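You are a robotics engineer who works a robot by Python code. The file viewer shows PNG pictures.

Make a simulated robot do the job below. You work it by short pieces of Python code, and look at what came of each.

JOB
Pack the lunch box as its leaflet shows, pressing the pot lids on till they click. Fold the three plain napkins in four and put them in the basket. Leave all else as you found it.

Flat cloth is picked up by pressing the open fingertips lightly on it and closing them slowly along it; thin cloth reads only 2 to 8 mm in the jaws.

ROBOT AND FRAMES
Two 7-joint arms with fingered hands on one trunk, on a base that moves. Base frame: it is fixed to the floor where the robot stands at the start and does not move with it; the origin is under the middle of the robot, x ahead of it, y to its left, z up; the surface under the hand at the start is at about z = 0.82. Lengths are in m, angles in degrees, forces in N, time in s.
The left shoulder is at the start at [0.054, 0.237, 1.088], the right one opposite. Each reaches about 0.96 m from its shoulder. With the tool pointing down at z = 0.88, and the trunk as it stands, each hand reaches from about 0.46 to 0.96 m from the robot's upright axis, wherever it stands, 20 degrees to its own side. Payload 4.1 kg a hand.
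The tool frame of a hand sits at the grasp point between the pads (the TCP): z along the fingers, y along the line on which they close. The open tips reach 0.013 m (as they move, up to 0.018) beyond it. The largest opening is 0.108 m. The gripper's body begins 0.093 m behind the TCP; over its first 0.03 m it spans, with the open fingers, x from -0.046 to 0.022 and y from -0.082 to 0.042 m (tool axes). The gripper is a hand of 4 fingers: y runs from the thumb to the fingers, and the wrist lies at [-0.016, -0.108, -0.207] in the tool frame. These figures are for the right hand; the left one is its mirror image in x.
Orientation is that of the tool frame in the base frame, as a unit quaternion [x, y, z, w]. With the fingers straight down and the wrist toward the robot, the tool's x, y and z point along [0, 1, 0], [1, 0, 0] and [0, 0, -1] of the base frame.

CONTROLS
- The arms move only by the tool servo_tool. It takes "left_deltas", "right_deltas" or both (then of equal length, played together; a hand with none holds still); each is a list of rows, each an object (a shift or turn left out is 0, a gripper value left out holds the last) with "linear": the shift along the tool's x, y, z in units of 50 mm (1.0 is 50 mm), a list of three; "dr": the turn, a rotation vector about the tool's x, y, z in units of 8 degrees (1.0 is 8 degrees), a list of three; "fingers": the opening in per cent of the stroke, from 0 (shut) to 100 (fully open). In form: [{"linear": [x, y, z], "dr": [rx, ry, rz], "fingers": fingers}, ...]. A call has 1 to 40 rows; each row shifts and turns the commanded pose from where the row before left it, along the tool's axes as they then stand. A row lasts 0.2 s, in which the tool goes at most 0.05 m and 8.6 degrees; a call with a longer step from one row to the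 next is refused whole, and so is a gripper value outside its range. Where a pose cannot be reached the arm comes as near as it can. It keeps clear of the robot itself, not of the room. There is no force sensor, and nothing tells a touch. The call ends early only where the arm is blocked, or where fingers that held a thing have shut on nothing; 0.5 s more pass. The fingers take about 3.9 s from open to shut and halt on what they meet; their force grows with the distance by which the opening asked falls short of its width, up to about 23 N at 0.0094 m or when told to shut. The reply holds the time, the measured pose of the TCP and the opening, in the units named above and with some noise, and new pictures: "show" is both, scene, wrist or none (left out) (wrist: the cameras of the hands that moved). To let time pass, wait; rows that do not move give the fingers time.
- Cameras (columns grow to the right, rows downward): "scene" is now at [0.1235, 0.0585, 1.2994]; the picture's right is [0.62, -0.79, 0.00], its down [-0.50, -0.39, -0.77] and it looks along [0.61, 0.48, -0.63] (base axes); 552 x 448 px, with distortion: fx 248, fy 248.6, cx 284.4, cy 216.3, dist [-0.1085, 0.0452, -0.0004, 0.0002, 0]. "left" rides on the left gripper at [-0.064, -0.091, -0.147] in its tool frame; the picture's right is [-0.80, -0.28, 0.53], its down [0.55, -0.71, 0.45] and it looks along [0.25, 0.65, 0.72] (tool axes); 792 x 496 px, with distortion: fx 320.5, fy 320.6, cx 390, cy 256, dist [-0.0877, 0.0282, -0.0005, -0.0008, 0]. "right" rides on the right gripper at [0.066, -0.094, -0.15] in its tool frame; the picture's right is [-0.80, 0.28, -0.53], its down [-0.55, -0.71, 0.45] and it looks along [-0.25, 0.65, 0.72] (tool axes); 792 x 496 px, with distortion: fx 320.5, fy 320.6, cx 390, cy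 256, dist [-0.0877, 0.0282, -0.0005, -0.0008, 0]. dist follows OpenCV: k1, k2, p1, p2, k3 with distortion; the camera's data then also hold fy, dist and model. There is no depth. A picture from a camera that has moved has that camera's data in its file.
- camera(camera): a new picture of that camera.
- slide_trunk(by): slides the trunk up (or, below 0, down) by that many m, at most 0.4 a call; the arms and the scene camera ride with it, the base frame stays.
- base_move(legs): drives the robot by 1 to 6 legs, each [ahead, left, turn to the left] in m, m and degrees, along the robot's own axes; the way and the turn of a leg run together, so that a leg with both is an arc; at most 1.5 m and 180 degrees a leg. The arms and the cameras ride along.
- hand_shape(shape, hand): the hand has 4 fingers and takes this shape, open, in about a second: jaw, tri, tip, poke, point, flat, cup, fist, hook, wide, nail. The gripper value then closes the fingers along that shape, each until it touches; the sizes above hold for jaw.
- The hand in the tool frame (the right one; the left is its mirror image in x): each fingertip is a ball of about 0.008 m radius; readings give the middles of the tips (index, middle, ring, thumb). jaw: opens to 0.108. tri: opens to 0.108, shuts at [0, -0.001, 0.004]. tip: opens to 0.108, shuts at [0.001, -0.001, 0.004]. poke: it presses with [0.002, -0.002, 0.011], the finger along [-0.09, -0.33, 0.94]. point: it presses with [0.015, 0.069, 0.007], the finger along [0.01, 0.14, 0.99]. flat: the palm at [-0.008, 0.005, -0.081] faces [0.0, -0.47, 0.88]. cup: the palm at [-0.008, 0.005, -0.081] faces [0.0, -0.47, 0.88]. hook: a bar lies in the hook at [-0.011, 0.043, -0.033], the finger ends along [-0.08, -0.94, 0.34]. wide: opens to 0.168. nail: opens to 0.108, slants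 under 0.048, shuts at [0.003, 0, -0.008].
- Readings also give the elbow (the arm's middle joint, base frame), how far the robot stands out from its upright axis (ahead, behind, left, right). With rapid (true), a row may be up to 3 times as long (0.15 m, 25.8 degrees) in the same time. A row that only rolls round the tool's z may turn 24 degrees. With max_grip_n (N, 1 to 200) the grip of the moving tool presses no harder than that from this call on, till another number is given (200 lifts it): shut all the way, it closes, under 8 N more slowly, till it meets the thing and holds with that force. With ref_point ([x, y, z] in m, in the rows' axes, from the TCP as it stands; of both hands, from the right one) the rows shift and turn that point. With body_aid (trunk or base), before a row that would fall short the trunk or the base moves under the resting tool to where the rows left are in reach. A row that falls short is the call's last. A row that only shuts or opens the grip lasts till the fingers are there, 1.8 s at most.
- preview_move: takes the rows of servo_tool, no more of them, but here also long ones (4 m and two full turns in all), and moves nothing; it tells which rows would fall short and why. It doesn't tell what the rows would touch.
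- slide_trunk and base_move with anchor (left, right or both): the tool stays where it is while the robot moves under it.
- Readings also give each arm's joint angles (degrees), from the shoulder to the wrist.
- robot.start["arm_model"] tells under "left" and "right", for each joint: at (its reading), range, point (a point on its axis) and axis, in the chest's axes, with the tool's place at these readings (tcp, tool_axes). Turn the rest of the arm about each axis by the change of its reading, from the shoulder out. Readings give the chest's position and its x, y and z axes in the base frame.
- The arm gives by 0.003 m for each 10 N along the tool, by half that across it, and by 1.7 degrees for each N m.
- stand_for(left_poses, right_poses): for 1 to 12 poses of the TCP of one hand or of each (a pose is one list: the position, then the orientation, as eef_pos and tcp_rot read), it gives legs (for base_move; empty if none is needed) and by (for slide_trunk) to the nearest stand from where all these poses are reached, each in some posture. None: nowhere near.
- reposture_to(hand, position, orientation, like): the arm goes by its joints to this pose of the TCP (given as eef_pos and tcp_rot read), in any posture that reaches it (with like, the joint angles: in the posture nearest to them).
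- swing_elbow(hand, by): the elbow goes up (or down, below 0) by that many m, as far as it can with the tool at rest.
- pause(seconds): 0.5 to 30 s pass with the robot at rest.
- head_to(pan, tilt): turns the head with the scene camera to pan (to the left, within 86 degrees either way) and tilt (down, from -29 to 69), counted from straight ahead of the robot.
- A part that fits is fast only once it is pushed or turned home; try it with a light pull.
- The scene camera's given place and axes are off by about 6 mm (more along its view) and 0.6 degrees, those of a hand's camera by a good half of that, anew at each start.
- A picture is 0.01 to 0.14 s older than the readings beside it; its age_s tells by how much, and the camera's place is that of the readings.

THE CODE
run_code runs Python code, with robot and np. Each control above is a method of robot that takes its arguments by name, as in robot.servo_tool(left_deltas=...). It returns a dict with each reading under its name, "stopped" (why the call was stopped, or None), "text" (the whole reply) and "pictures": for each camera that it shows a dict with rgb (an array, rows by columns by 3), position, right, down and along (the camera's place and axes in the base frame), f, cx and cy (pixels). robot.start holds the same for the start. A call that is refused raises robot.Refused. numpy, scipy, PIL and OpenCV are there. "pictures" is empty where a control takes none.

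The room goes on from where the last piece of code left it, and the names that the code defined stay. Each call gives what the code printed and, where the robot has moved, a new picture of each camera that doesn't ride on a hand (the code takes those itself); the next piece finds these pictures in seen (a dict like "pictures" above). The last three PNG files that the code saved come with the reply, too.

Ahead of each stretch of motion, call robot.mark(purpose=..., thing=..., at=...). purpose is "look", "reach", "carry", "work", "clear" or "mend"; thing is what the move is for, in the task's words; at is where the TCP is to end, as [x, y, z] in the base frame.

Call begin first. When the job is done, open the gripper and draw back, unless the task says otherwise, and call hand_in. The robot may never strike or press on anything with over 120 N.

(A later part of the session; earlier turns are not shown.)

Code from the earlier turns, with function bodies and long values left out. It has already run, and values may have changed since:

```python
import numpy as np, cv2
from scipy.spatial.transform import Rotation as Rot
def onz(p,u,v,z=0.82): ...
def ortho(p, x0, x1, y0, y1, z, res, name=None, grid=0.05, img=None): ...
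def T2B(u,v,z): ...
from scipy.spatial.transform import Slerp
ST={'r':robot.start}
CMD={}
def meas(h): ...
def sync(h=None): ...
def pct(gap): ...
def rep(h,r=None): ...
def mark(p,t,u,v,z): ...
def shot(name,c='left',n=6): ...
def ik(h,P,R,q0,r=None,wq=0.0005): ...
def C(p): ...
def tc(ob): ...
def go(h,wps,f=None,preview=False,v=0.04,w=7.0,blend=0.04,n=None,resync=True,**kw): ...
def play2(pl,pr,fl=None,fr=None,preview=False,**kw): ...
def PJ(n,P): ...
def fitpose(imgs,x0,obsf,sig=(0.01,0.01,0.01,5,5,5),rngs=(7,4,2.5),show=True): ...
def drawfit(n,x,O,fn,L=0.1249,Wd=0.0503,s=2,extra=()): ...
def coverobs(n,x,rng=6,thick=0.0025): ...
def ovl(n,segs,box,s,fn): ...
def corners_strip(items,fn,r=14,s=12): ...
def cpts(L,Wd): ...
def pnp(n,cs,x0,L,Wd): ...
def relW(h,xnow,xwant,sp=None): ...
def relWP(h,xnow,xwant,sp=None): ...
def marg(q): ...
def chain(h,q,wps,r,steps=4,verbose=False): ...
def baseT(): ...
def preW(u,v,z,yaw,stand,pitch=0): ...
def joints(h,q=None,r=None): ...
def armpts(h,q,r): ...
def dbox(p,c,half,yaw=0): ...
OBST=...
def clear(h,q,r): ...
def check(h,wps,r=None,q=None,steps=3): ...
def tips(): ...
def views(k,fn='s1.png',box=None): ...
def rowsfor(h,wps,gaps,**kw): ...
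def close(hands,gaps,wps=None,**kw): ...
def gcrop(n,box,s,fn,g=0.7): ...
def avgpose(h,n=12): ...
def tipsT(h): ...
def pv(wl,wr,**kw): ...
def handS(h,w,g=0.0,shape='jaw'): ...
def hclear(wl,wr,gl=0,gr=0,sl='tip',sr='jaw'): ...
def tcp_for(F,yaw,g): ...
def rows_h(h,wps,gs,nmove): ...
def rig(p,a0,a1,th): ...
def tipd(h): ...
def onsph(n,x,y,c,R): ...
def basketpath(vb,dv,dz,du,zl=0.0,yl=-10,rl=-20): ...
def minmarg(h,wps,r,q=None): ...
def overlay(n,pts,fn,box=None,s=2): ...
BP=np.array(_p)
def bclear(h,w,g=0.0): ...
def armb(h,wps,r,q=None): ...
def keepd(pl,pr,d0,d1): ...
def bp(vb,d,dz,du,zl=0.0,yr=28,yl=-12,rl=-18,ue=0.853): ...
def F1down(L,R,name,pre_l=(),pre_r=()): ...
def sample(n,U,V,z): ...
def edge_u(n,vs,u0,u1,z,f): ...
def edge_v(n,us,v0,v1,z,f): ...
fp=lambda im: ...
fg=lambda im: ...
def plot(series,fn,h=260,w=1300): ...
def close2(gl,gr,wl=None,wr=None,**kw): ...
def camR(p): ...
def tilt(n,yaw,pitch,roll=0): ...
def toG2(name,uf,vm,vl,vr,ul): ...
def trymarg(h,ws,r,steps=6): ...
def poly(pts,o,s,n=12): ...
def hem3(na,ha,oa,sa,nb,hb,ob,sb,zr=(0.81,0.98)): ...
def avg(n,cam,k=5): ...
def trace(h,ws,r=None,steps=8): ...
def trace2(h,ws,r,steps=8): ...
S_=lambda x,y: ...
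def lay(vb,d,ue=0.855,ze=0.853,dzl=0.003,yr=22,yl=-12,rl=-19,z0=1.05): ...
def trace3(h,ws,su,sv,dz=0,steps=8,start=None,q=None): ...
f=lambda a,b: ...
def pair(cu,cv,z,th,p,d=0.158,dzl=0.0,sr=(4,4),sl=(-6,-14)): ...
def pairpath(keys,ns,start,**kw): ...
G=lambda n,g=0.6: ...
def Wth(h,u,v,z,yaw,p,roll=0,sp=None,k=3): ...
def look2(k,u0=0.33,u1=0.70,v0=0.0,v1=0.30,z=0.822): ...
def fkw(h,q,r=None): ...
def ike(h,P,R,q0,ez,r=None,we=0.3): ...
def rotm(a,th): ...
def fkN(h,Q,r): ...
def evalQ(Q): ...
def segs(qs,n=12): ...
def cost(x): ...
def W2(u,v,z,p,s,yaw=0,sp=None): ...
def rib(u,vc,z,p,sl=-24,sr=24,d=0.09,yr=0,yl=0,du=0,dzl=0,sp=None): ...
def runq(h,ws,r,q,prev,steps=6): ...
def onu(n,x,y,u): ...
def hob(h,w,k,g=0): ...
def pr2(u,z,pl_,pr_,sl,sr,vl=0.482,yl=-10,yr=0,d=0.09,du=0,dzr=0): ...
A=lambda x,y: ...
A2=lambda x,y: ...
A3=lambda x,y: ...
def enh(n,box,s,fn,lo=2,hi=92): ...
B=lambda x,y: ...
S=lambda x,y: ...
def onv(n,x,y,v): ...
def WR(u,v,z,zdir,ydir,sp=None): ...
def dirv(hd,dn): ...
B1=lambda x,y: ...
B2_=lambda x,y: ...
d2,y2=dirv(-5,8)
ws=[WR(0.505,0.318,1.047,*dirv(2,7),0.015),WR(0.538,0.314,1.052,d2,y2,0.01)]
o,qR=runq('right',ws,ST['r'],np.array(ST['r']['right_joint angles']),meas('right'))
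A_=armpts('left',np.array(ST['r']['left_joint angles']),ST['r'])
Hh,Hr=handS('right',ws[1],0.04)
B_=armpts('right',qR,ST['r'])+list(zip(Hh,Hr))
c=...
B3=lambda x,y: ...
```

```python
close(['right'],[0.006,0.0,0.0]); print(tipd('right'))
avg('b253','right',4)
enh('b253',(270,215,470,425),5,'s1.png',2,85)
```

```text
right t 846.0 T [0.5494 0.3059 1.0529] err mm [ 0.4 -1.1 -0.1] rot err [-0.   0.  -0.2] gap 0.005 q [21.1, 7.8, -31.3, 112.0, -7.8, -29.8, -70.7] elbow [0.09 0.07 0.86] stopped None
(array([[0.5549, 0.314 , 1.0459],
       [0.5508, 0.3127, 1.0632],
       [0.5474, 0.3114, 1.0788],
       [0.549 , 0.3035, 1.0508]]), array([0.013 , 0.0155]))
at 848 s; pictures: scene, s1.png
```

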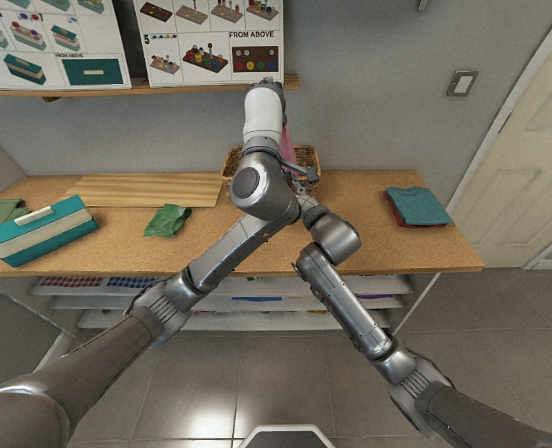

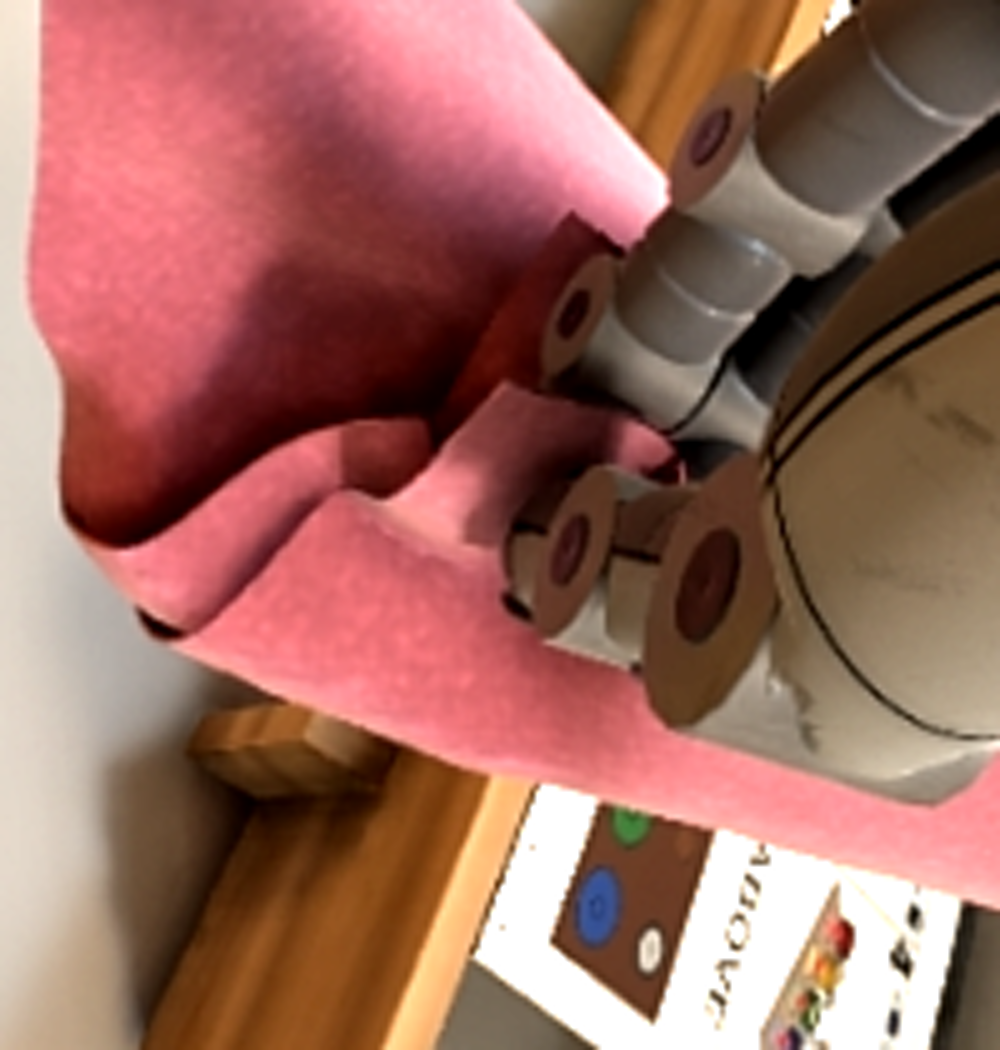

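```python
sync()
Rl3=W2(0,0,0,12,-8,-72)[1]; Rr3=W2(0,0,0,12,8,75)[1]
SL=Slerp([0,1],Rot.concatenate([CMD['left'][1],Rl3])); SR=Slerp([0,1],Rot.concatenate([CMD['right'][1],Rr3]))
wl=[(T2B(0.55,0.345,1.24),SL(0.3),None),(T2B(0.59,0.37,1.19),SL(0.68),None),(T2B(0.60,0.385,1.14),Rl3,None)]
wr=[(T2B(0.475,0.285,1.065),SR(0.3),None),(T2B(0.42,0.32,1.10),SR(0.68),None),(T2B(0.392,0.385,1.14),Rr3,None)]
def sync2(wl,wr,ns):
    from scipy.interpolate import PchipInterpolator
    T=np.r_[0,np.cumsum(ns)]; ts=np.arange(1,T[-1]+1); out=[]
    for h,ws in (('left',wl),('right',wr)):
        P=PchipInterpolator(T,np.array([CMD[h][0]]+[w[0] for w in ws])); S=Slerp(T,Rot.concatenate([CMD[h][1]]+[w[1] for w in ws]))
        out.append([(P(t),S(t)) for t in ts])
    return out
def simq(h,ps,r=None):
    r=r or ST['r']; q=np.array(ST['r'][h+'_joint angles']); Q=[];em=0
    for P,R in ps: q,e=ik(h,P,R,q,r); Q.append(q); em=max(em,e)
    return Q,em
def vet(pl,pr,gl=0,gr=0,step=2):
    QL,el=simq('left',pl); QR,er=simq('right',pr); r=ST['r']; aa=9; ob={}
    for i in range(0,len(pl),step):
        A_=armpts('left',QL[i],r)+list(zip(*handS('left',pl[i],gl))); B_=armpts('right',QR[i],r)+list(zip(*handS('right',pr[i],gr)))
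        PA=np.array([a for a,_ in A_]);RA=np.array([b for _,b in A_]);PB=np.array([a for a,_ in B_]);RB=np.array([b for _,b in B_])
        aa=min(aa,(np.linalg.norm(PA[:,None]-PB[None],axis=2)-RA[:,None]-RB[None]).min())
        for k in ('table','shelf','bracket','box'): ob[k]=min(ob.get(k,9),min(dbox(p,*OBST[k])-r_ for p,r_ in A_+B_))
        PP=np.vstack([PA,PB]); RR=np.r_[RA,RB]; ob['basket']=min(ob.get('basket',9),(np.linalg.norm(PP[:,None]-BP[None],axis=2).min(1)-RR-0.007).min())
    d=[float(np.linalg.norm(a[0]-b[0])) for a,b in zip(pl,pr)]
    print('marg',round(min(marg(q) for q in QL)),round(min(marg(q) for q in QR)),'err',round(el,2),round(er,2),'arm-arm',round(aa,3),{k:round(float(v),3) for k,v in ob.items() if v<0.1},'d',round(min(d),3),round(max(d),3),'qL',QL[-1].round(),'qR',QR[-1].round())
    return aa,ob
pl,pr=sync2(wl,wr,[7,8,7]); vet(pl,pr)
```

```text
marg 25 0 err 0.0 0.0 arm-arm 0.049 {} d 0.196 0.208 qL [ 80.  41. -47.  71. 109. -71. -25.] qR [  56.   -0.   -6.  116.   63. -115.    4.]
at 848 s; pictures: none, as the robot has not moved
```

```python
Rr3=W2(0,0,0,15,-25,78)[1]; SR=Slerp([0,1],Rot.concatenate([CMD['right'][1],Rr3]))
wr=[(T2B(0.475,0.285,1.065),SR(0.3),None),(T2B(0.42,0.32,1.10),SR(0.68),None),(T2B(0.392,0.385,1.14),Rr3,None)]
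pl,pr=sync2(wl,wr,[7,8,7]); vet(pl,pr); play2(pl,pr,preview=True);
```

```text
marg 25 0 err 0.0 0.0 arm-arm 0.052 {} d 0.196 0.208 qL [ 80.  41. -47.  71. 109. -71. -25.] qR [  49.  -10.  -16.  131.   28. -115.  -21.]
['every row is in reach', 'left fingertips at the last pose, as now bent (base frame): [[0.53, 0.463, 1.139], [0.541, 0.478, 1.138], [0.556, 0.487, 1.136], [0.528, 0.475, 1.139]]']
at 848 s; pictures: scene
```

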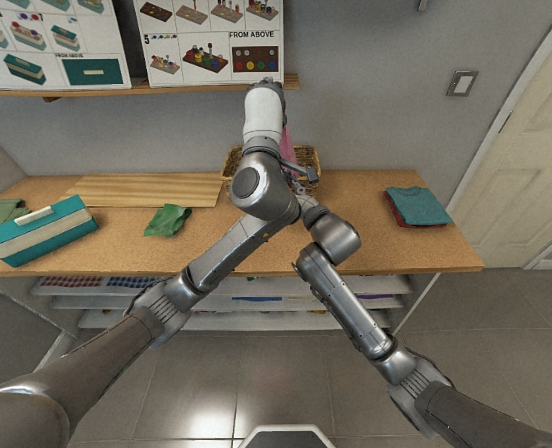

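```python
Rr3=W2(0,0,0,38,-12,80)[1]; SR=Slerp([0,1],Rot.concatenate([CMD['right'][1],Rr3]))
wr=[(T2B(0.475,0.28,1.065),SR(0.3),None),(T2B(0.42,0.31,1.10),SR(0.68),None),(T2B(0.392,0.365,1.13),Rr3,None)]
Rl3=W2(0,0,0,25,-5,-75)[1]; SL=Slerp([0,1],Rot.concatenate([CMD['left'][1],Rl3]))
wl=[(T2B(0.55,0.34,1.24),SL(0.3),None),(T2B(0.59,0.355,1.19),SL(0.68),None),(T2B(0.60,0.365,1.13),Rl3,None)]
pl,pr=sync2(wl,wr,[7,8,7]); aa,ob=vet(pl,pr); assert aa>0.03
mark('work','pink napkin',0.60,0.365,1.13)
play2(pl,pr)
print(tipd('left')[1],tipd('right')[1])
views(254,'s1.png')
```

```text
marg 27 5 err 0.0 0.0 arm-arm 0.053 {} d 0.195 0.208 qL [ 78.  45. -52.  76. 121. -55. -36.] qR [ 38.   8. -11. 134.  57. -84. -11.]
left t 853.4 T [0.6017 0.3635 1.1296] err mm [ 1.7 -1.5 -0.4] rot err [-0.3 -0.3  0.2] gap 0.0 q [80.6, 46.1, -56.4, 76.4, 125.0, -52.3, -37.6] elbow [0.29 0.73 1.23] stopped None
right t 853.4 T [0.3912 0.3656 1.1302] err mm [-0.8  0.6  0.2] rot err [-0.3 -0.1  0.2] gap 0.0 q [38.3, 12.2, -13.4, 134.4, 58.0, -80.5, -8.1] elbow [0.2  0.05 0.93] stopped None
[0.0131 0.0152] [0.0117 0.0142]
at 854 s; pictures: scene, s1.png
```

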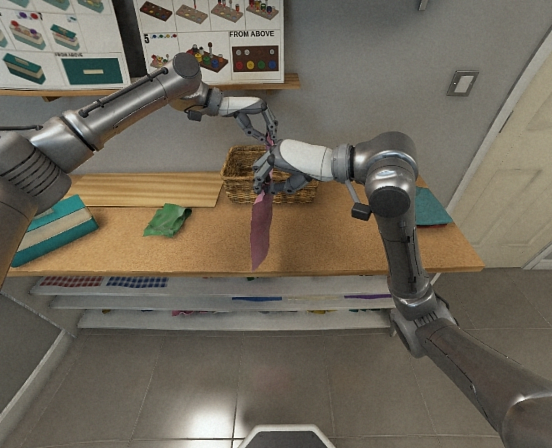

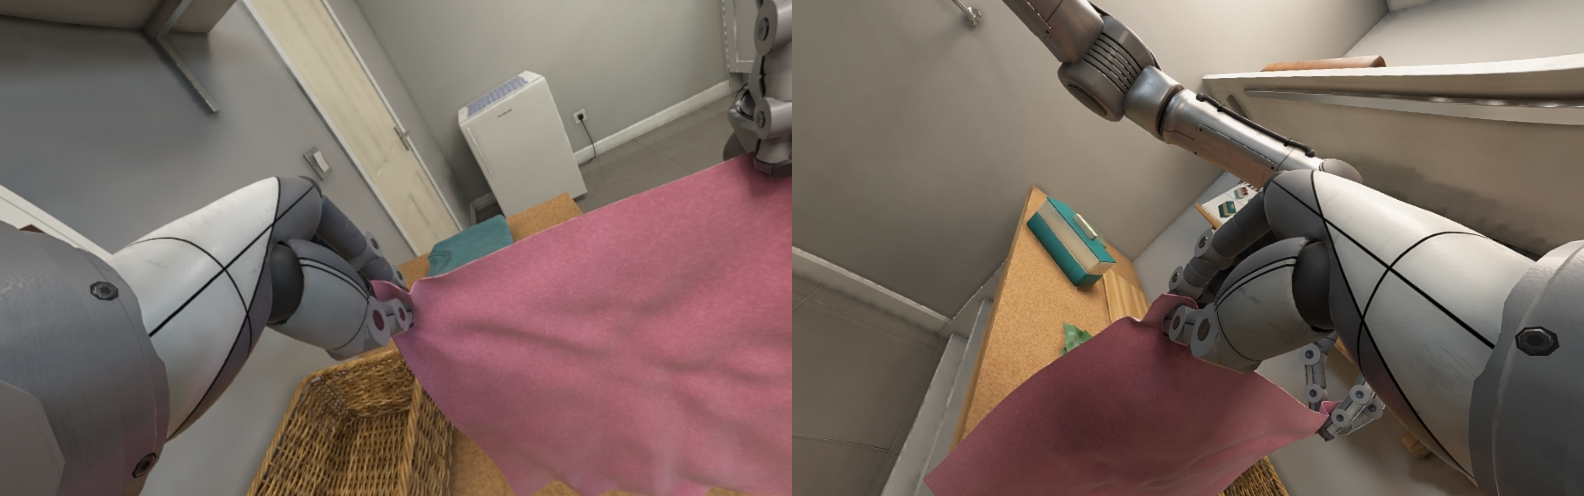

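```python
avg('s254','scene',6); gcrop('s254',(215,110,325,290),6,'s1.png',0.7)
avg('a254','left',3); avg('b254','right',3); gcrop('a254',(330,130,792,496),2.6,'s2.png',0.7); gcrop('b254',(110,270,620,496),2.4,'s3.png',0.6)
tc([('b254',133,478),('s254',253.5,270)])
```

```text
[0.3672 0.4058 0.8905] [array([-3.2,  2. ]), array([-0.4, -0.7])]
at 854 s; pictures: s1.png, s2.png, s3.png
```

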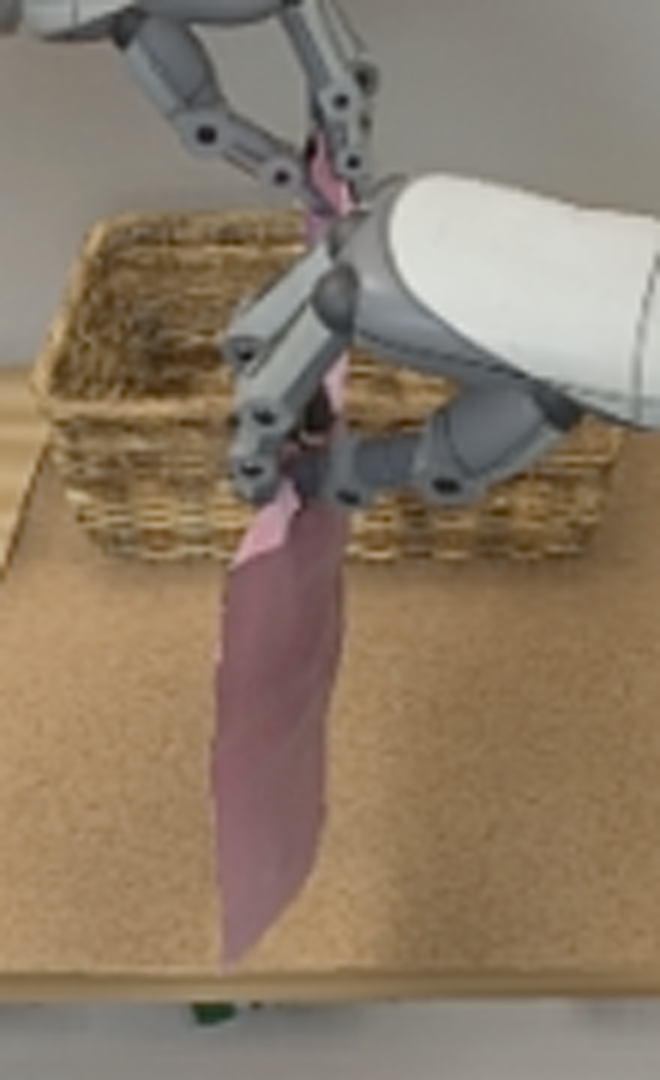

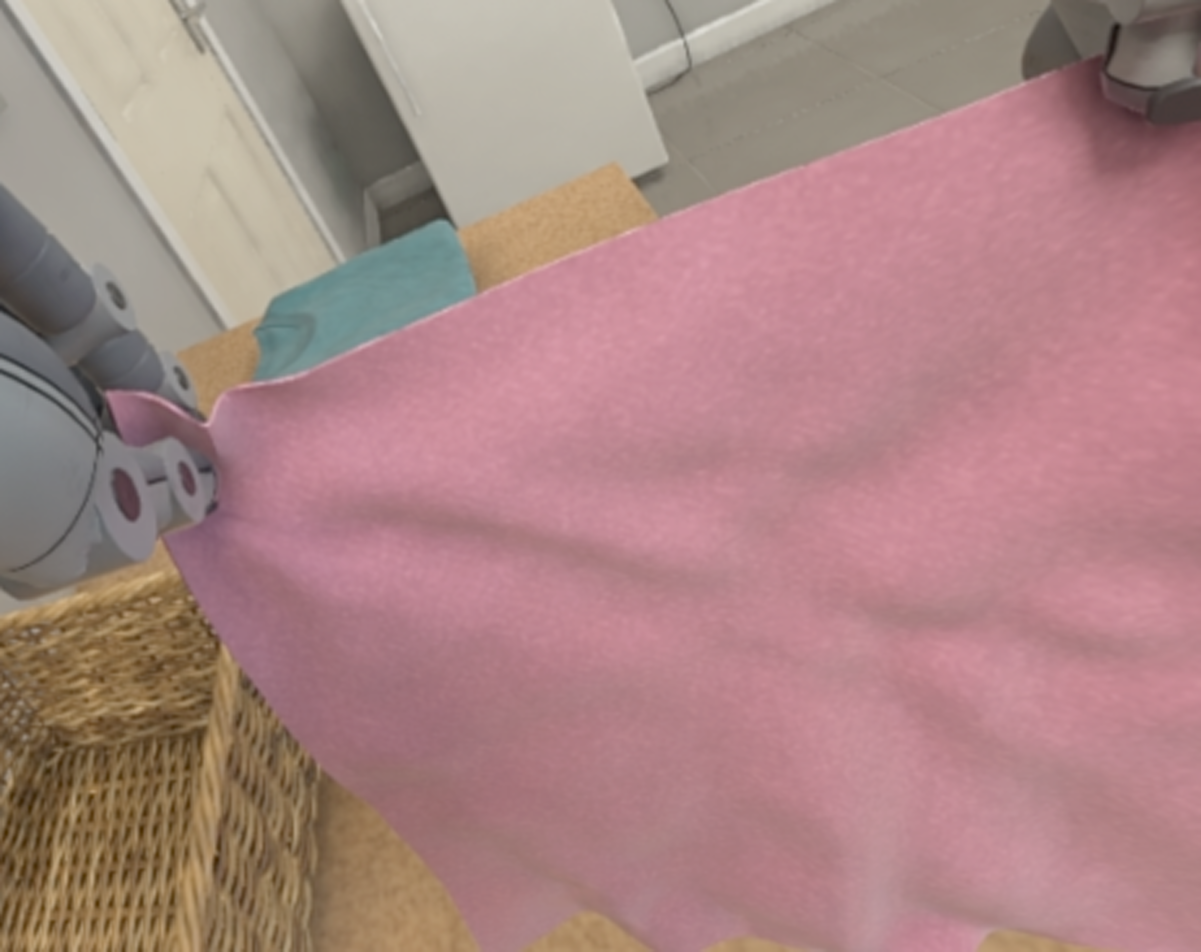

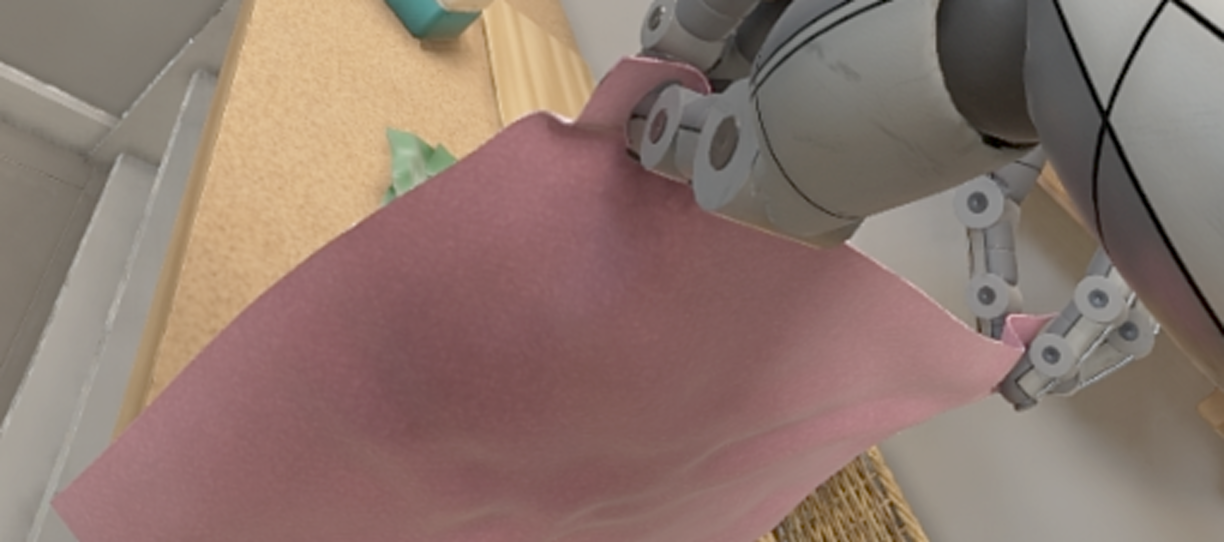

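```python
A=lambda x,y:('a254',330+x/2.6,130+y/2.6)
for v in (0.355,0.37,0.385): print(v,[onv(*A(x,y),v) for x,y in [(165,540),(320,770),(485,950),(590,912),(985,935),(230,392),(660,220),(1100,60)]])
B=lambda x,y:('b254',110+x/2.4,270+y/2.4)
print([onv(*B(x,y),0.372) for x,y in [(530,112),(625,58),(850,245),(1010,345)]])
```

```text
0.355 [array([0.617, 0.355, 1.107]), array([0.629, 0.355, 0.996]), array([0.627, 0.355, 0.853]), array([0.579, 0.355, 0.878]), array([0.468, 0.355, 0.841]), array([0.579, 0.355, 1.141]), array([0.49 , 0.355, 1.141]), array([0.426, 0.355, 1.137])]
0.37 [array([0.606, 0.37 , 1.12 ]), array([0.616, 0.37 , 1.02 ]), array([0.615, 0.37 , 0.892]), array([0.572, 0.37 , 0.915]), array([0.472, 0.37 , 0.882]), array([0.571, 0.37 , 1.15 ]), array([0.492, 0.37 , 1.15 ]), array([0.435, 0.37 , 1.147])]
0.385 [array([0.595, 0.385, 1.133]), array([0.604, 0.385, 1.045]), array([0.603, 0.385, 0.932]), array([0.565, 0.385, 0.952]), array([0.477, 0.385, 0.922]), array([0.564, 0.385, 1.16 ]), array([0.494, 0.385, 1.159]), array([0.444, 0.385, 1.157])]
[array([0.365, 0.372, 1.11 ]), array([0.372, 0.372, 1.133]), array([0.483, 0.372, 1.128]), array([0.611, 0.372, 1.132])]
at 854 s; pictures: none, as the robot has not moved
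```

```python
sync()
def sheet(v,z,pl_,pr_,sl=-5,sr=-12,ul=0.602,ur=0.384,dv=0,dz=0): return W2(ul,v+dv,z+dz,pl_,sl,-78),W2(ur,v,z,pr_,sr,80)
ks=[sheet(0.385,1.095,24,36),sheet(0.370,1.064,22,34),sheet(0.344,1.046,20,32),sheet(0.30,1.003,16,28),sheet(0.252,0.952,14,22)]
pl,pr=sync2([k[0] for k in ks],[k[1] for k in ks],[4,3,3,5,6]); aa,ob=vet(pl,pr); assert aa>0.03
mark('work','pink napkin',0.602,0.252,0.952)
play2(pl,pr)
print(tipd('left')[1],tipd('right')[1])
views(255,'s1.png'); avg('s255','scene',5); gcrop('s255',(220,170,370,310),7,'s2.png',0.7)
```

```text
marg 37 10 err 0.0 0.0 arm-arm 0.139 {'basket': 0.054} d 0.213 0.218 qL [ 79.  26. -67.  61. 115. -49. -41.] qR [ 20.  24. -14. 132.  63. -80. -27.]
left t 859.6 T [0.6016 0.2524 0.9528] err mm [-0.4  0.4  0.8] rot err [-0.1  0.1 -0. ] gap 0.0 q [78.8, 26.0, -67.3, 62.3, 115.4, -48.7, -40.1] elbow [0.32 0.61 1.17] stopped None
right t 859.6 T [0.384  0.2514 0.9513] err mm [-0.  -0.6 -0.7] rot err [ 0.4 -0.2  0.1] gap 0.0 q [20.6, 28.3, -16.1, 132.6, 64.0, -75.4, -25.8] elbow [ 0.09 -0.07  0.9 ] stopped None
[0.0131 0.0152] [0.0114 0.0133]
at 860 s; pictures: scene, s1.png, s2.png
```

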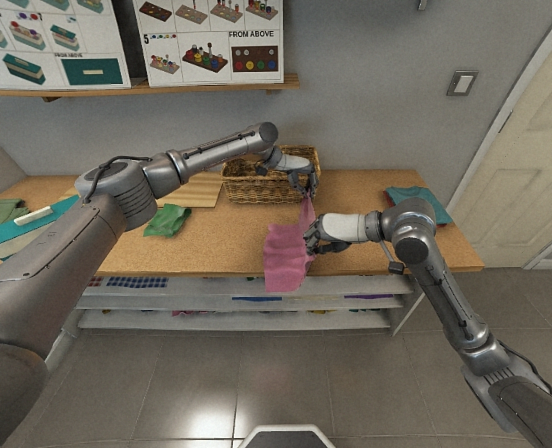

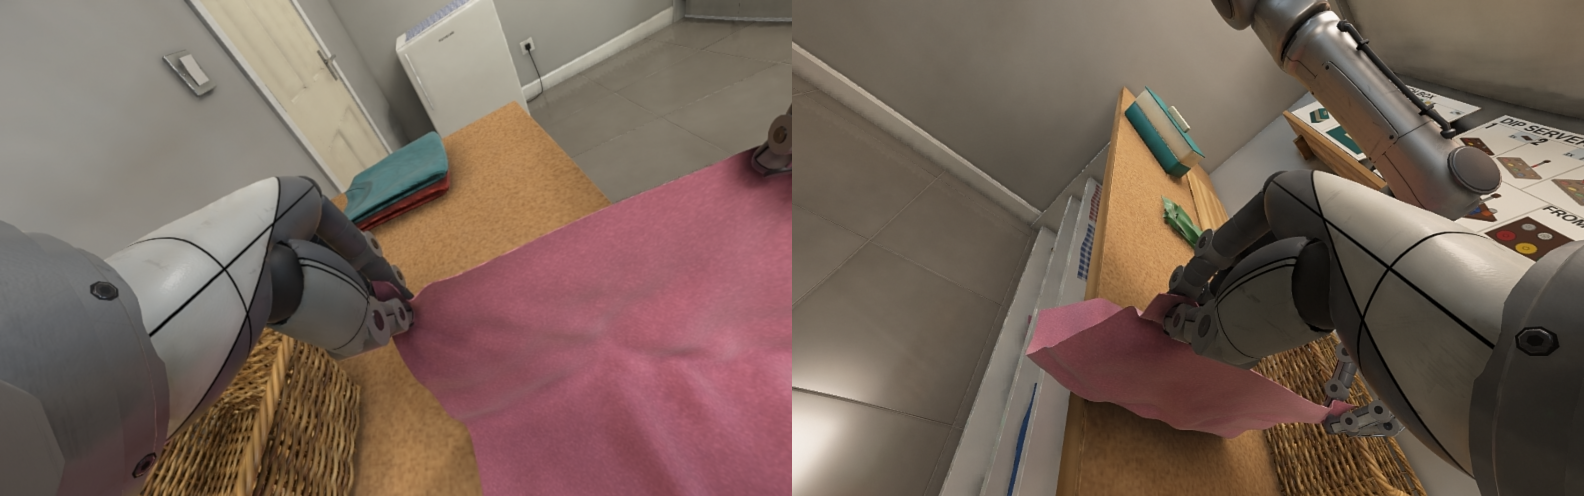

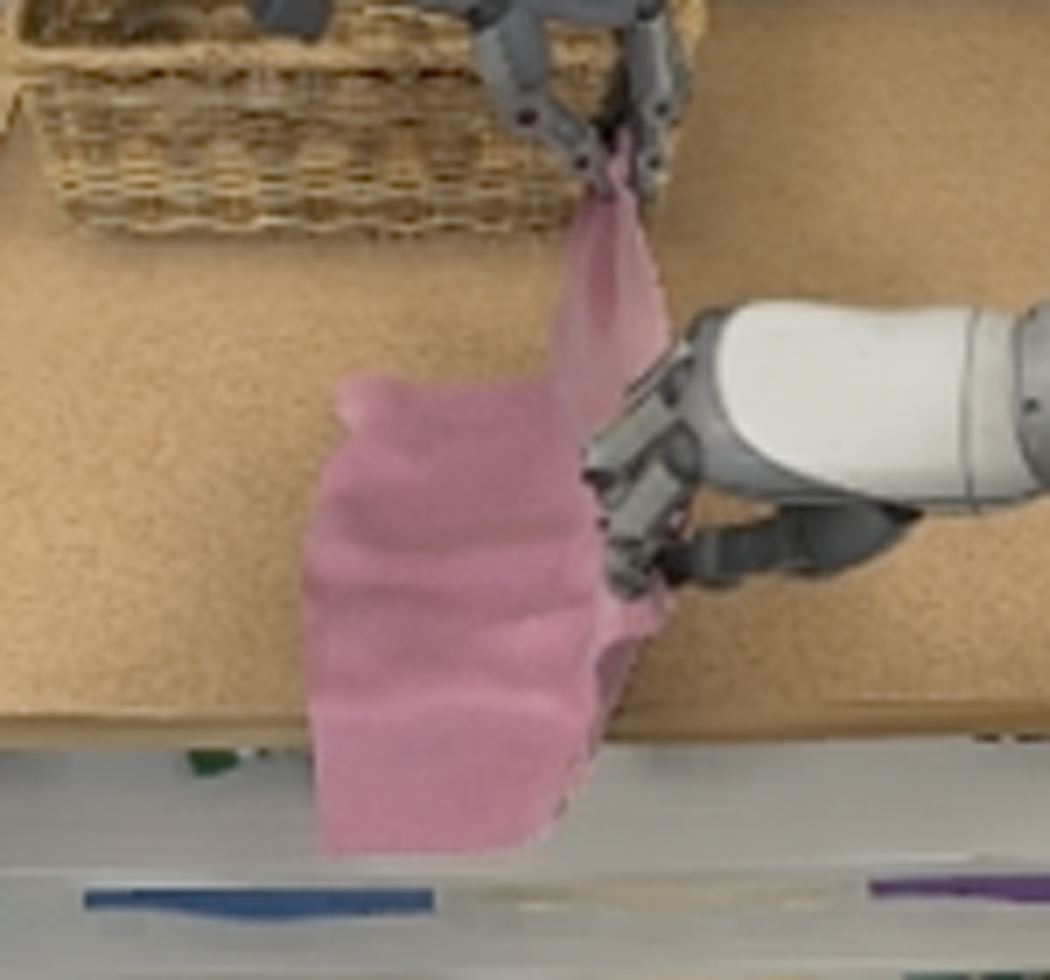

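```python
avg('s255','scene',10)
ortho(C('s255'),0.30,0.68,0.18,0.46,0.821,0.0004,'s1.png',0.02,img=G('s255'))
enh('s255',(255,212,305,262),18,'s2.png',2,98)
gcrop('b255',(330,250,470,380),7,'s3.png',0.6)
```

```text
at 860 s; pictures: s1.png, s2.png, s3.png
```

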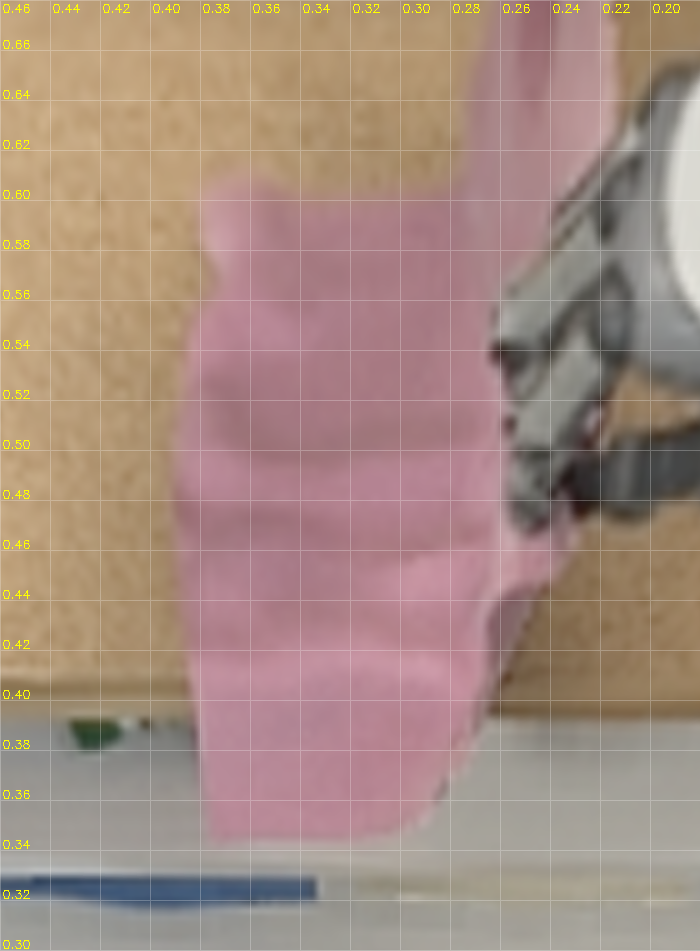

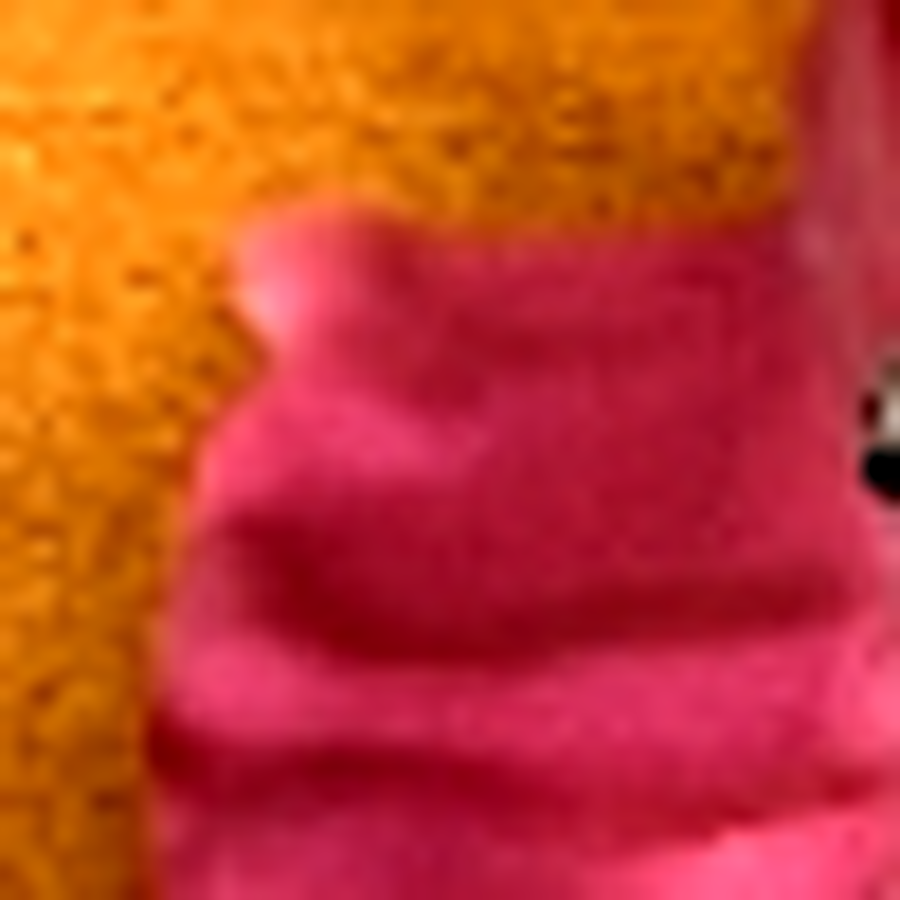

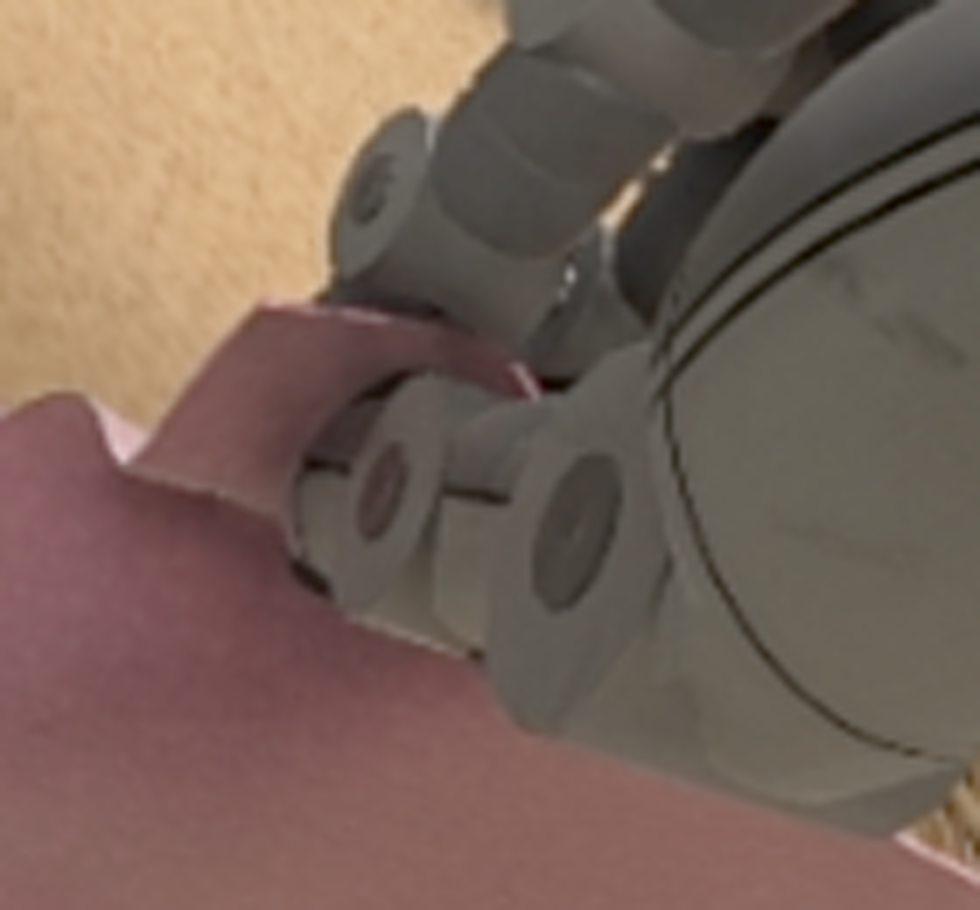

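```python
sync()
ks=[sheet(0.20,0.935,8,28,ur=0.386),sheet(0.135,0.925,2,34,ur=0.386)]
pl,pr=sync2([k[0] for k in ks],[k[1] for k in ks],[5,6]); aa,ob=vet(pl,pr); assert aa>0.03
play2(pl,pr,preview=True)
mark('mend','pink napkin',0.602,0.135,0.925)
play2(pl,pr)
print(tipd('left')[1],tipd('right')[1])
views(256,'s1.png'); avg('s256','scene',8); ortho(C('s256'),0.30,0.68,0.1,0.42,0.821,0.0004,'s2.png',0.02,img=G('s256'))
```

```text
marg 18 12 err 0.64 0.0 arm-arm 0.141 {'table': 0.092, 'basket': 0.049} d 0.216 0.217 qL [ 86.  -5. -48.  21.  91. -62. -45.] qR [  9.  34.   2. 124.  90. -70. -49.]
['left hand would fall short: row 10, 11 (row 10: the arm is stretched; short by 0.008 m and 1.0 degrees; no clear posture reaches the last pose from here; it does with the base 0.1 m ahead and 0.0 to the left; it does with the tool turned by [11.0, -28.0, 1.0] degrees about the base axes; with body_aid the robot looks for a place from which the rows are in reach)', 'left fingertips at the last pose, as now bent (base frame): [[0.57, 0.217, 0.92], [0.584, 0.231, 0.921], [0.599, 0.239, 0.922], [0.57, 0.229, 0.924]]']
Traceback (most recent call last):
  File "code428", line 7, in <module>
    play2(pl,pr)
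    ~~~~~^^^^^^^
  File "code71", line 11, in play2
    if 'fall short' in pv['text']: raise RuntimeError(pv['text'])
                                   ^^^^^^^^^^^^^^^^^^^^^^^^^^^^^^
RuntimeError: left hand would fall short: row 10, 11 (row 10: the arm is stretched; short by 0.008 m and 1.0 degrees; no clear posture reaches the last pose from here; it does with the base 0.1 m ahead and 0.0 to the left; it does with the tool turned by [11.0, -28.0, 1.0] degrees about the base axes; with body_aid the robot looks for a place from which the rows are in reach)
left fingertips at the last pose, as now bent (base frame): [[0.57, 0.217, 0.92], [0.584, 0.231, 0.921], [0.599, 0.239, 0.922], [0.57, 0.229, 0.924]]
right fingertips at the last pose, as now bent (base frame): [[0.351, 0.207, 0.925], [0.369, 0.202, 0.927], [0.385, 0.194, 0.931], [0.355, 0.197, 0.924]]
at 860 s; pictures: scene
```

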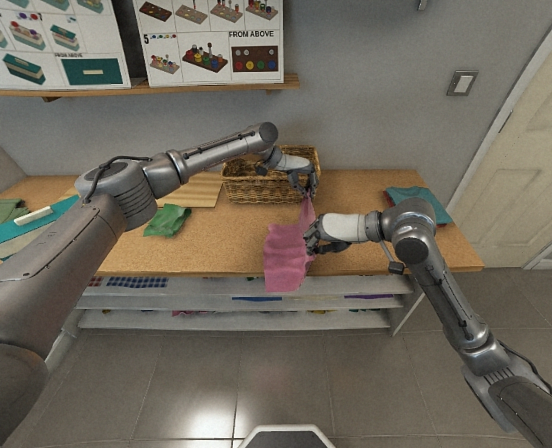

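```python
ks=[sheet(0.20,0.938,15,27,sl=3,ur=0.386),sheet(0.14,0.928,16,32,sl=10,ur=0.386)]
pl,pr=sync2([k[0] for k in ks],[k[1] for k in ks],[5,6]); aa,ob=vet(pl,pr); assert aa>0.03
mark('mend','pink napkin',0.602,0.14,0.928)
play2(pl,pr)
print(tipd('left')[1],tipd('right')[1])
views(256,'s1.png'); avg('s256','scene',8); ortho(C('s256'),0.30,0.68,0.1,0.42,0.821,0.0004,'s2.png',0.02,img=G('s256'))
```

```text
marg 41 12 err 0.0 0.0 arm-arm 0.105 {'table': 0.095, 'basket': 0.053} d 0.216 0.217 qL [ 83.  18. -83.  67.  93. -24. -18.] qR [ 10.  34.   1. 125.  88. -71. -47.]
left t 862.8 T [0.6021 0.1388 0.9286] err mm [ 0.1 -1.2  0.6] rot err [-0.1 -0.2  0.1] gap 0.0 q [83.3, 17.5, -83.6, 67.4, 92.1, -23.4, -16.9] elbow [0.32 0.55 1.18] stopped None
right t 862.8 T [0.3856 0.1394 0.9278] err mm [-0.4 -0.6 -0.2] rot err [-0.4  0.2 -0. ] gap 0.0 q [9.6, 34.5, 1.0, 125.4, 87.6, -70.8, -46.2] elbow [ 0.02 -0.12  0.9 ] stopped None
[0.0131 0.0152] [0.0115 0.014 ]
at 863 s; pictures: scene, s1.png, s2.png
```

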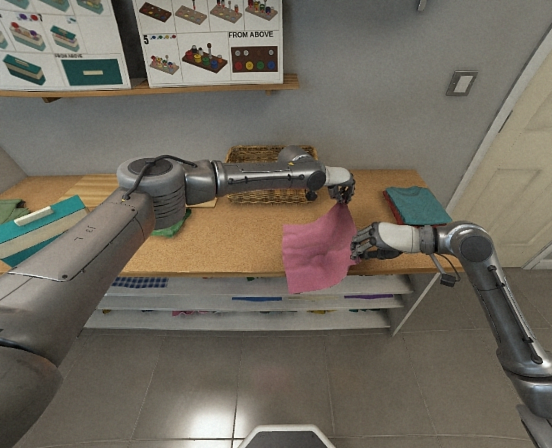

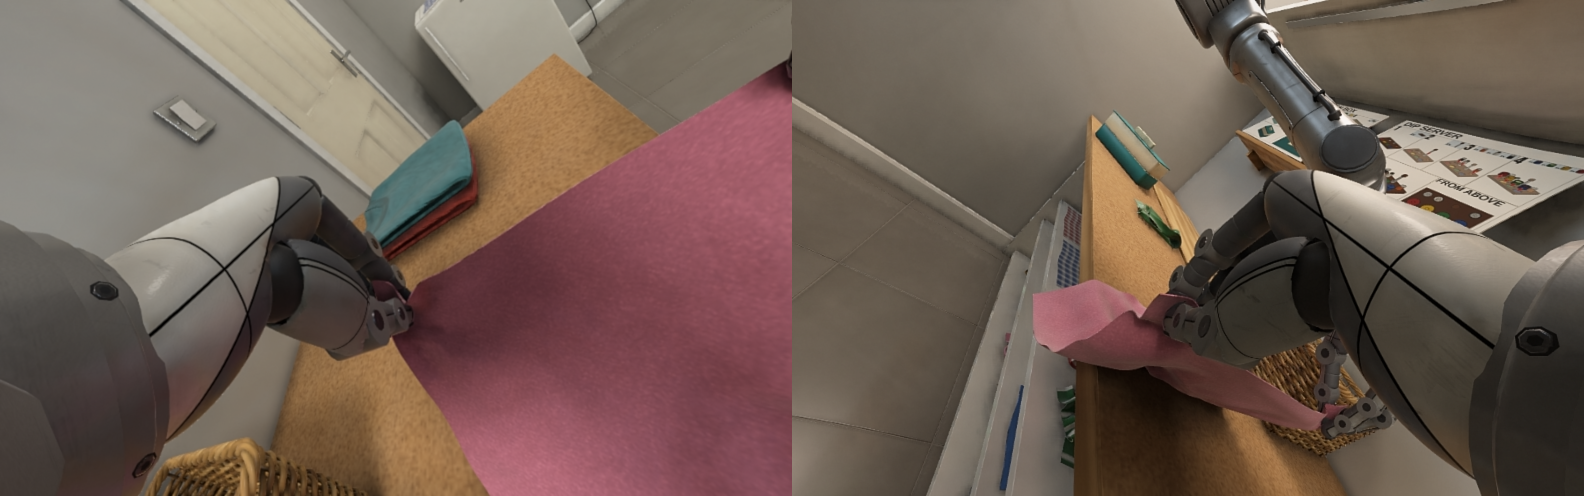

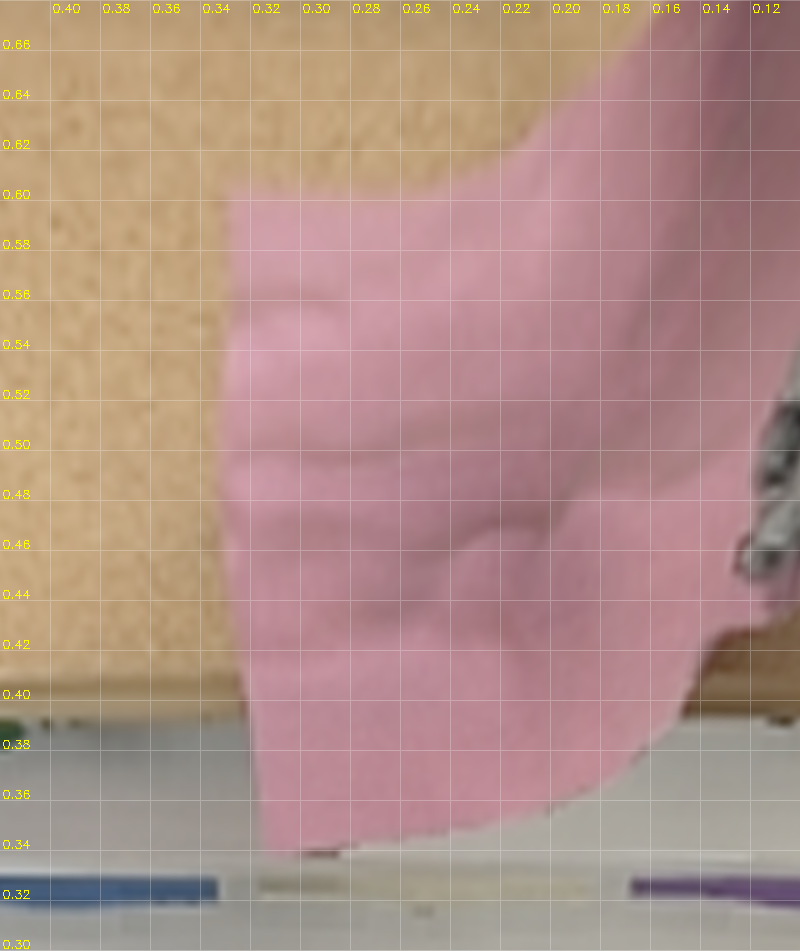

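```python
views(257,'v257.png')
```

```text
at 863 s; pictures: v257.png
```

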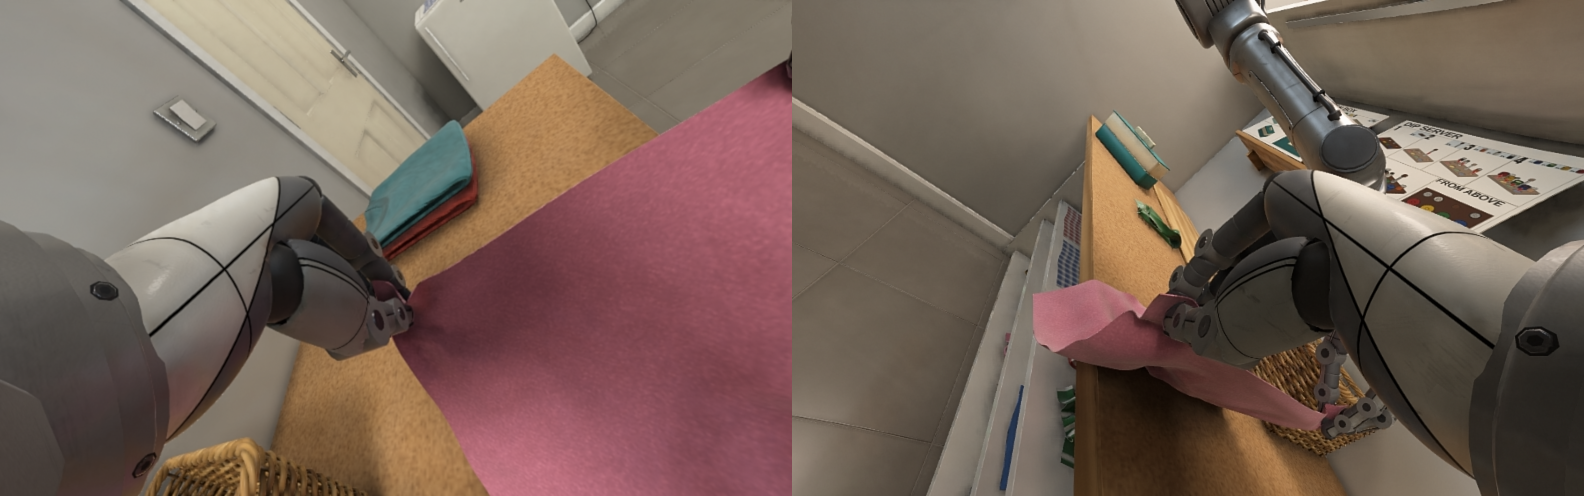

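```python
avg('s257','scene',4)
gcrop('s257',(100,100,552,448),3,'s1.png',0.8)
ortho(C('s257'),0.30,0.75,0.05,0.45,0.82,0.0006,'s2.png',0.05,img=G('s257'))
rep('left');rep('right');print(tipd('left'));print(tipd('right'))
```

```text
left t 862.8 T [0.6021 0.1388 0.9286] err mm [ 0.1 -1.2  0.6] rot err [-0.1 -0.2  0.1] gap 0.0 q [83.3, 17.5, -83.6, 67.4, 92.1, -23.4, -16.9] elbow [0.32 0.55 1.18] stopped None
right t 862.8 T [0.3856 0.1394 0.9278] err mm [-0.4 -0.6 -0.2] rot err [-0.4  0.2 -0. ] gap 0.0 q [9.6, 34.5, 1.0, 125.4, 87.6, -70.8, -46.2] elbow [ 0.02 -0.12  0.9 ] stopped None
(array([[0.5995, 0.1245, 0.9249],
       [0.6143, 0.1373, 0.9285],
       [0.6289, 0.1443, 0.9332],
       [0.5991, 0.1373, 0.9277]]), array([0.0131, 0.0152]))
(array([[0.3792, 0.1514, 0.9263],
       [0.3975, 0.1423, 0.9297],
       [0.4114, 0.1348, 0.934 ],
       [0.3839, 0.1409, 0.9266]]), array([0.0115, 0.014 ]))
at 863 s; pictures: s1.png, s2.png
```

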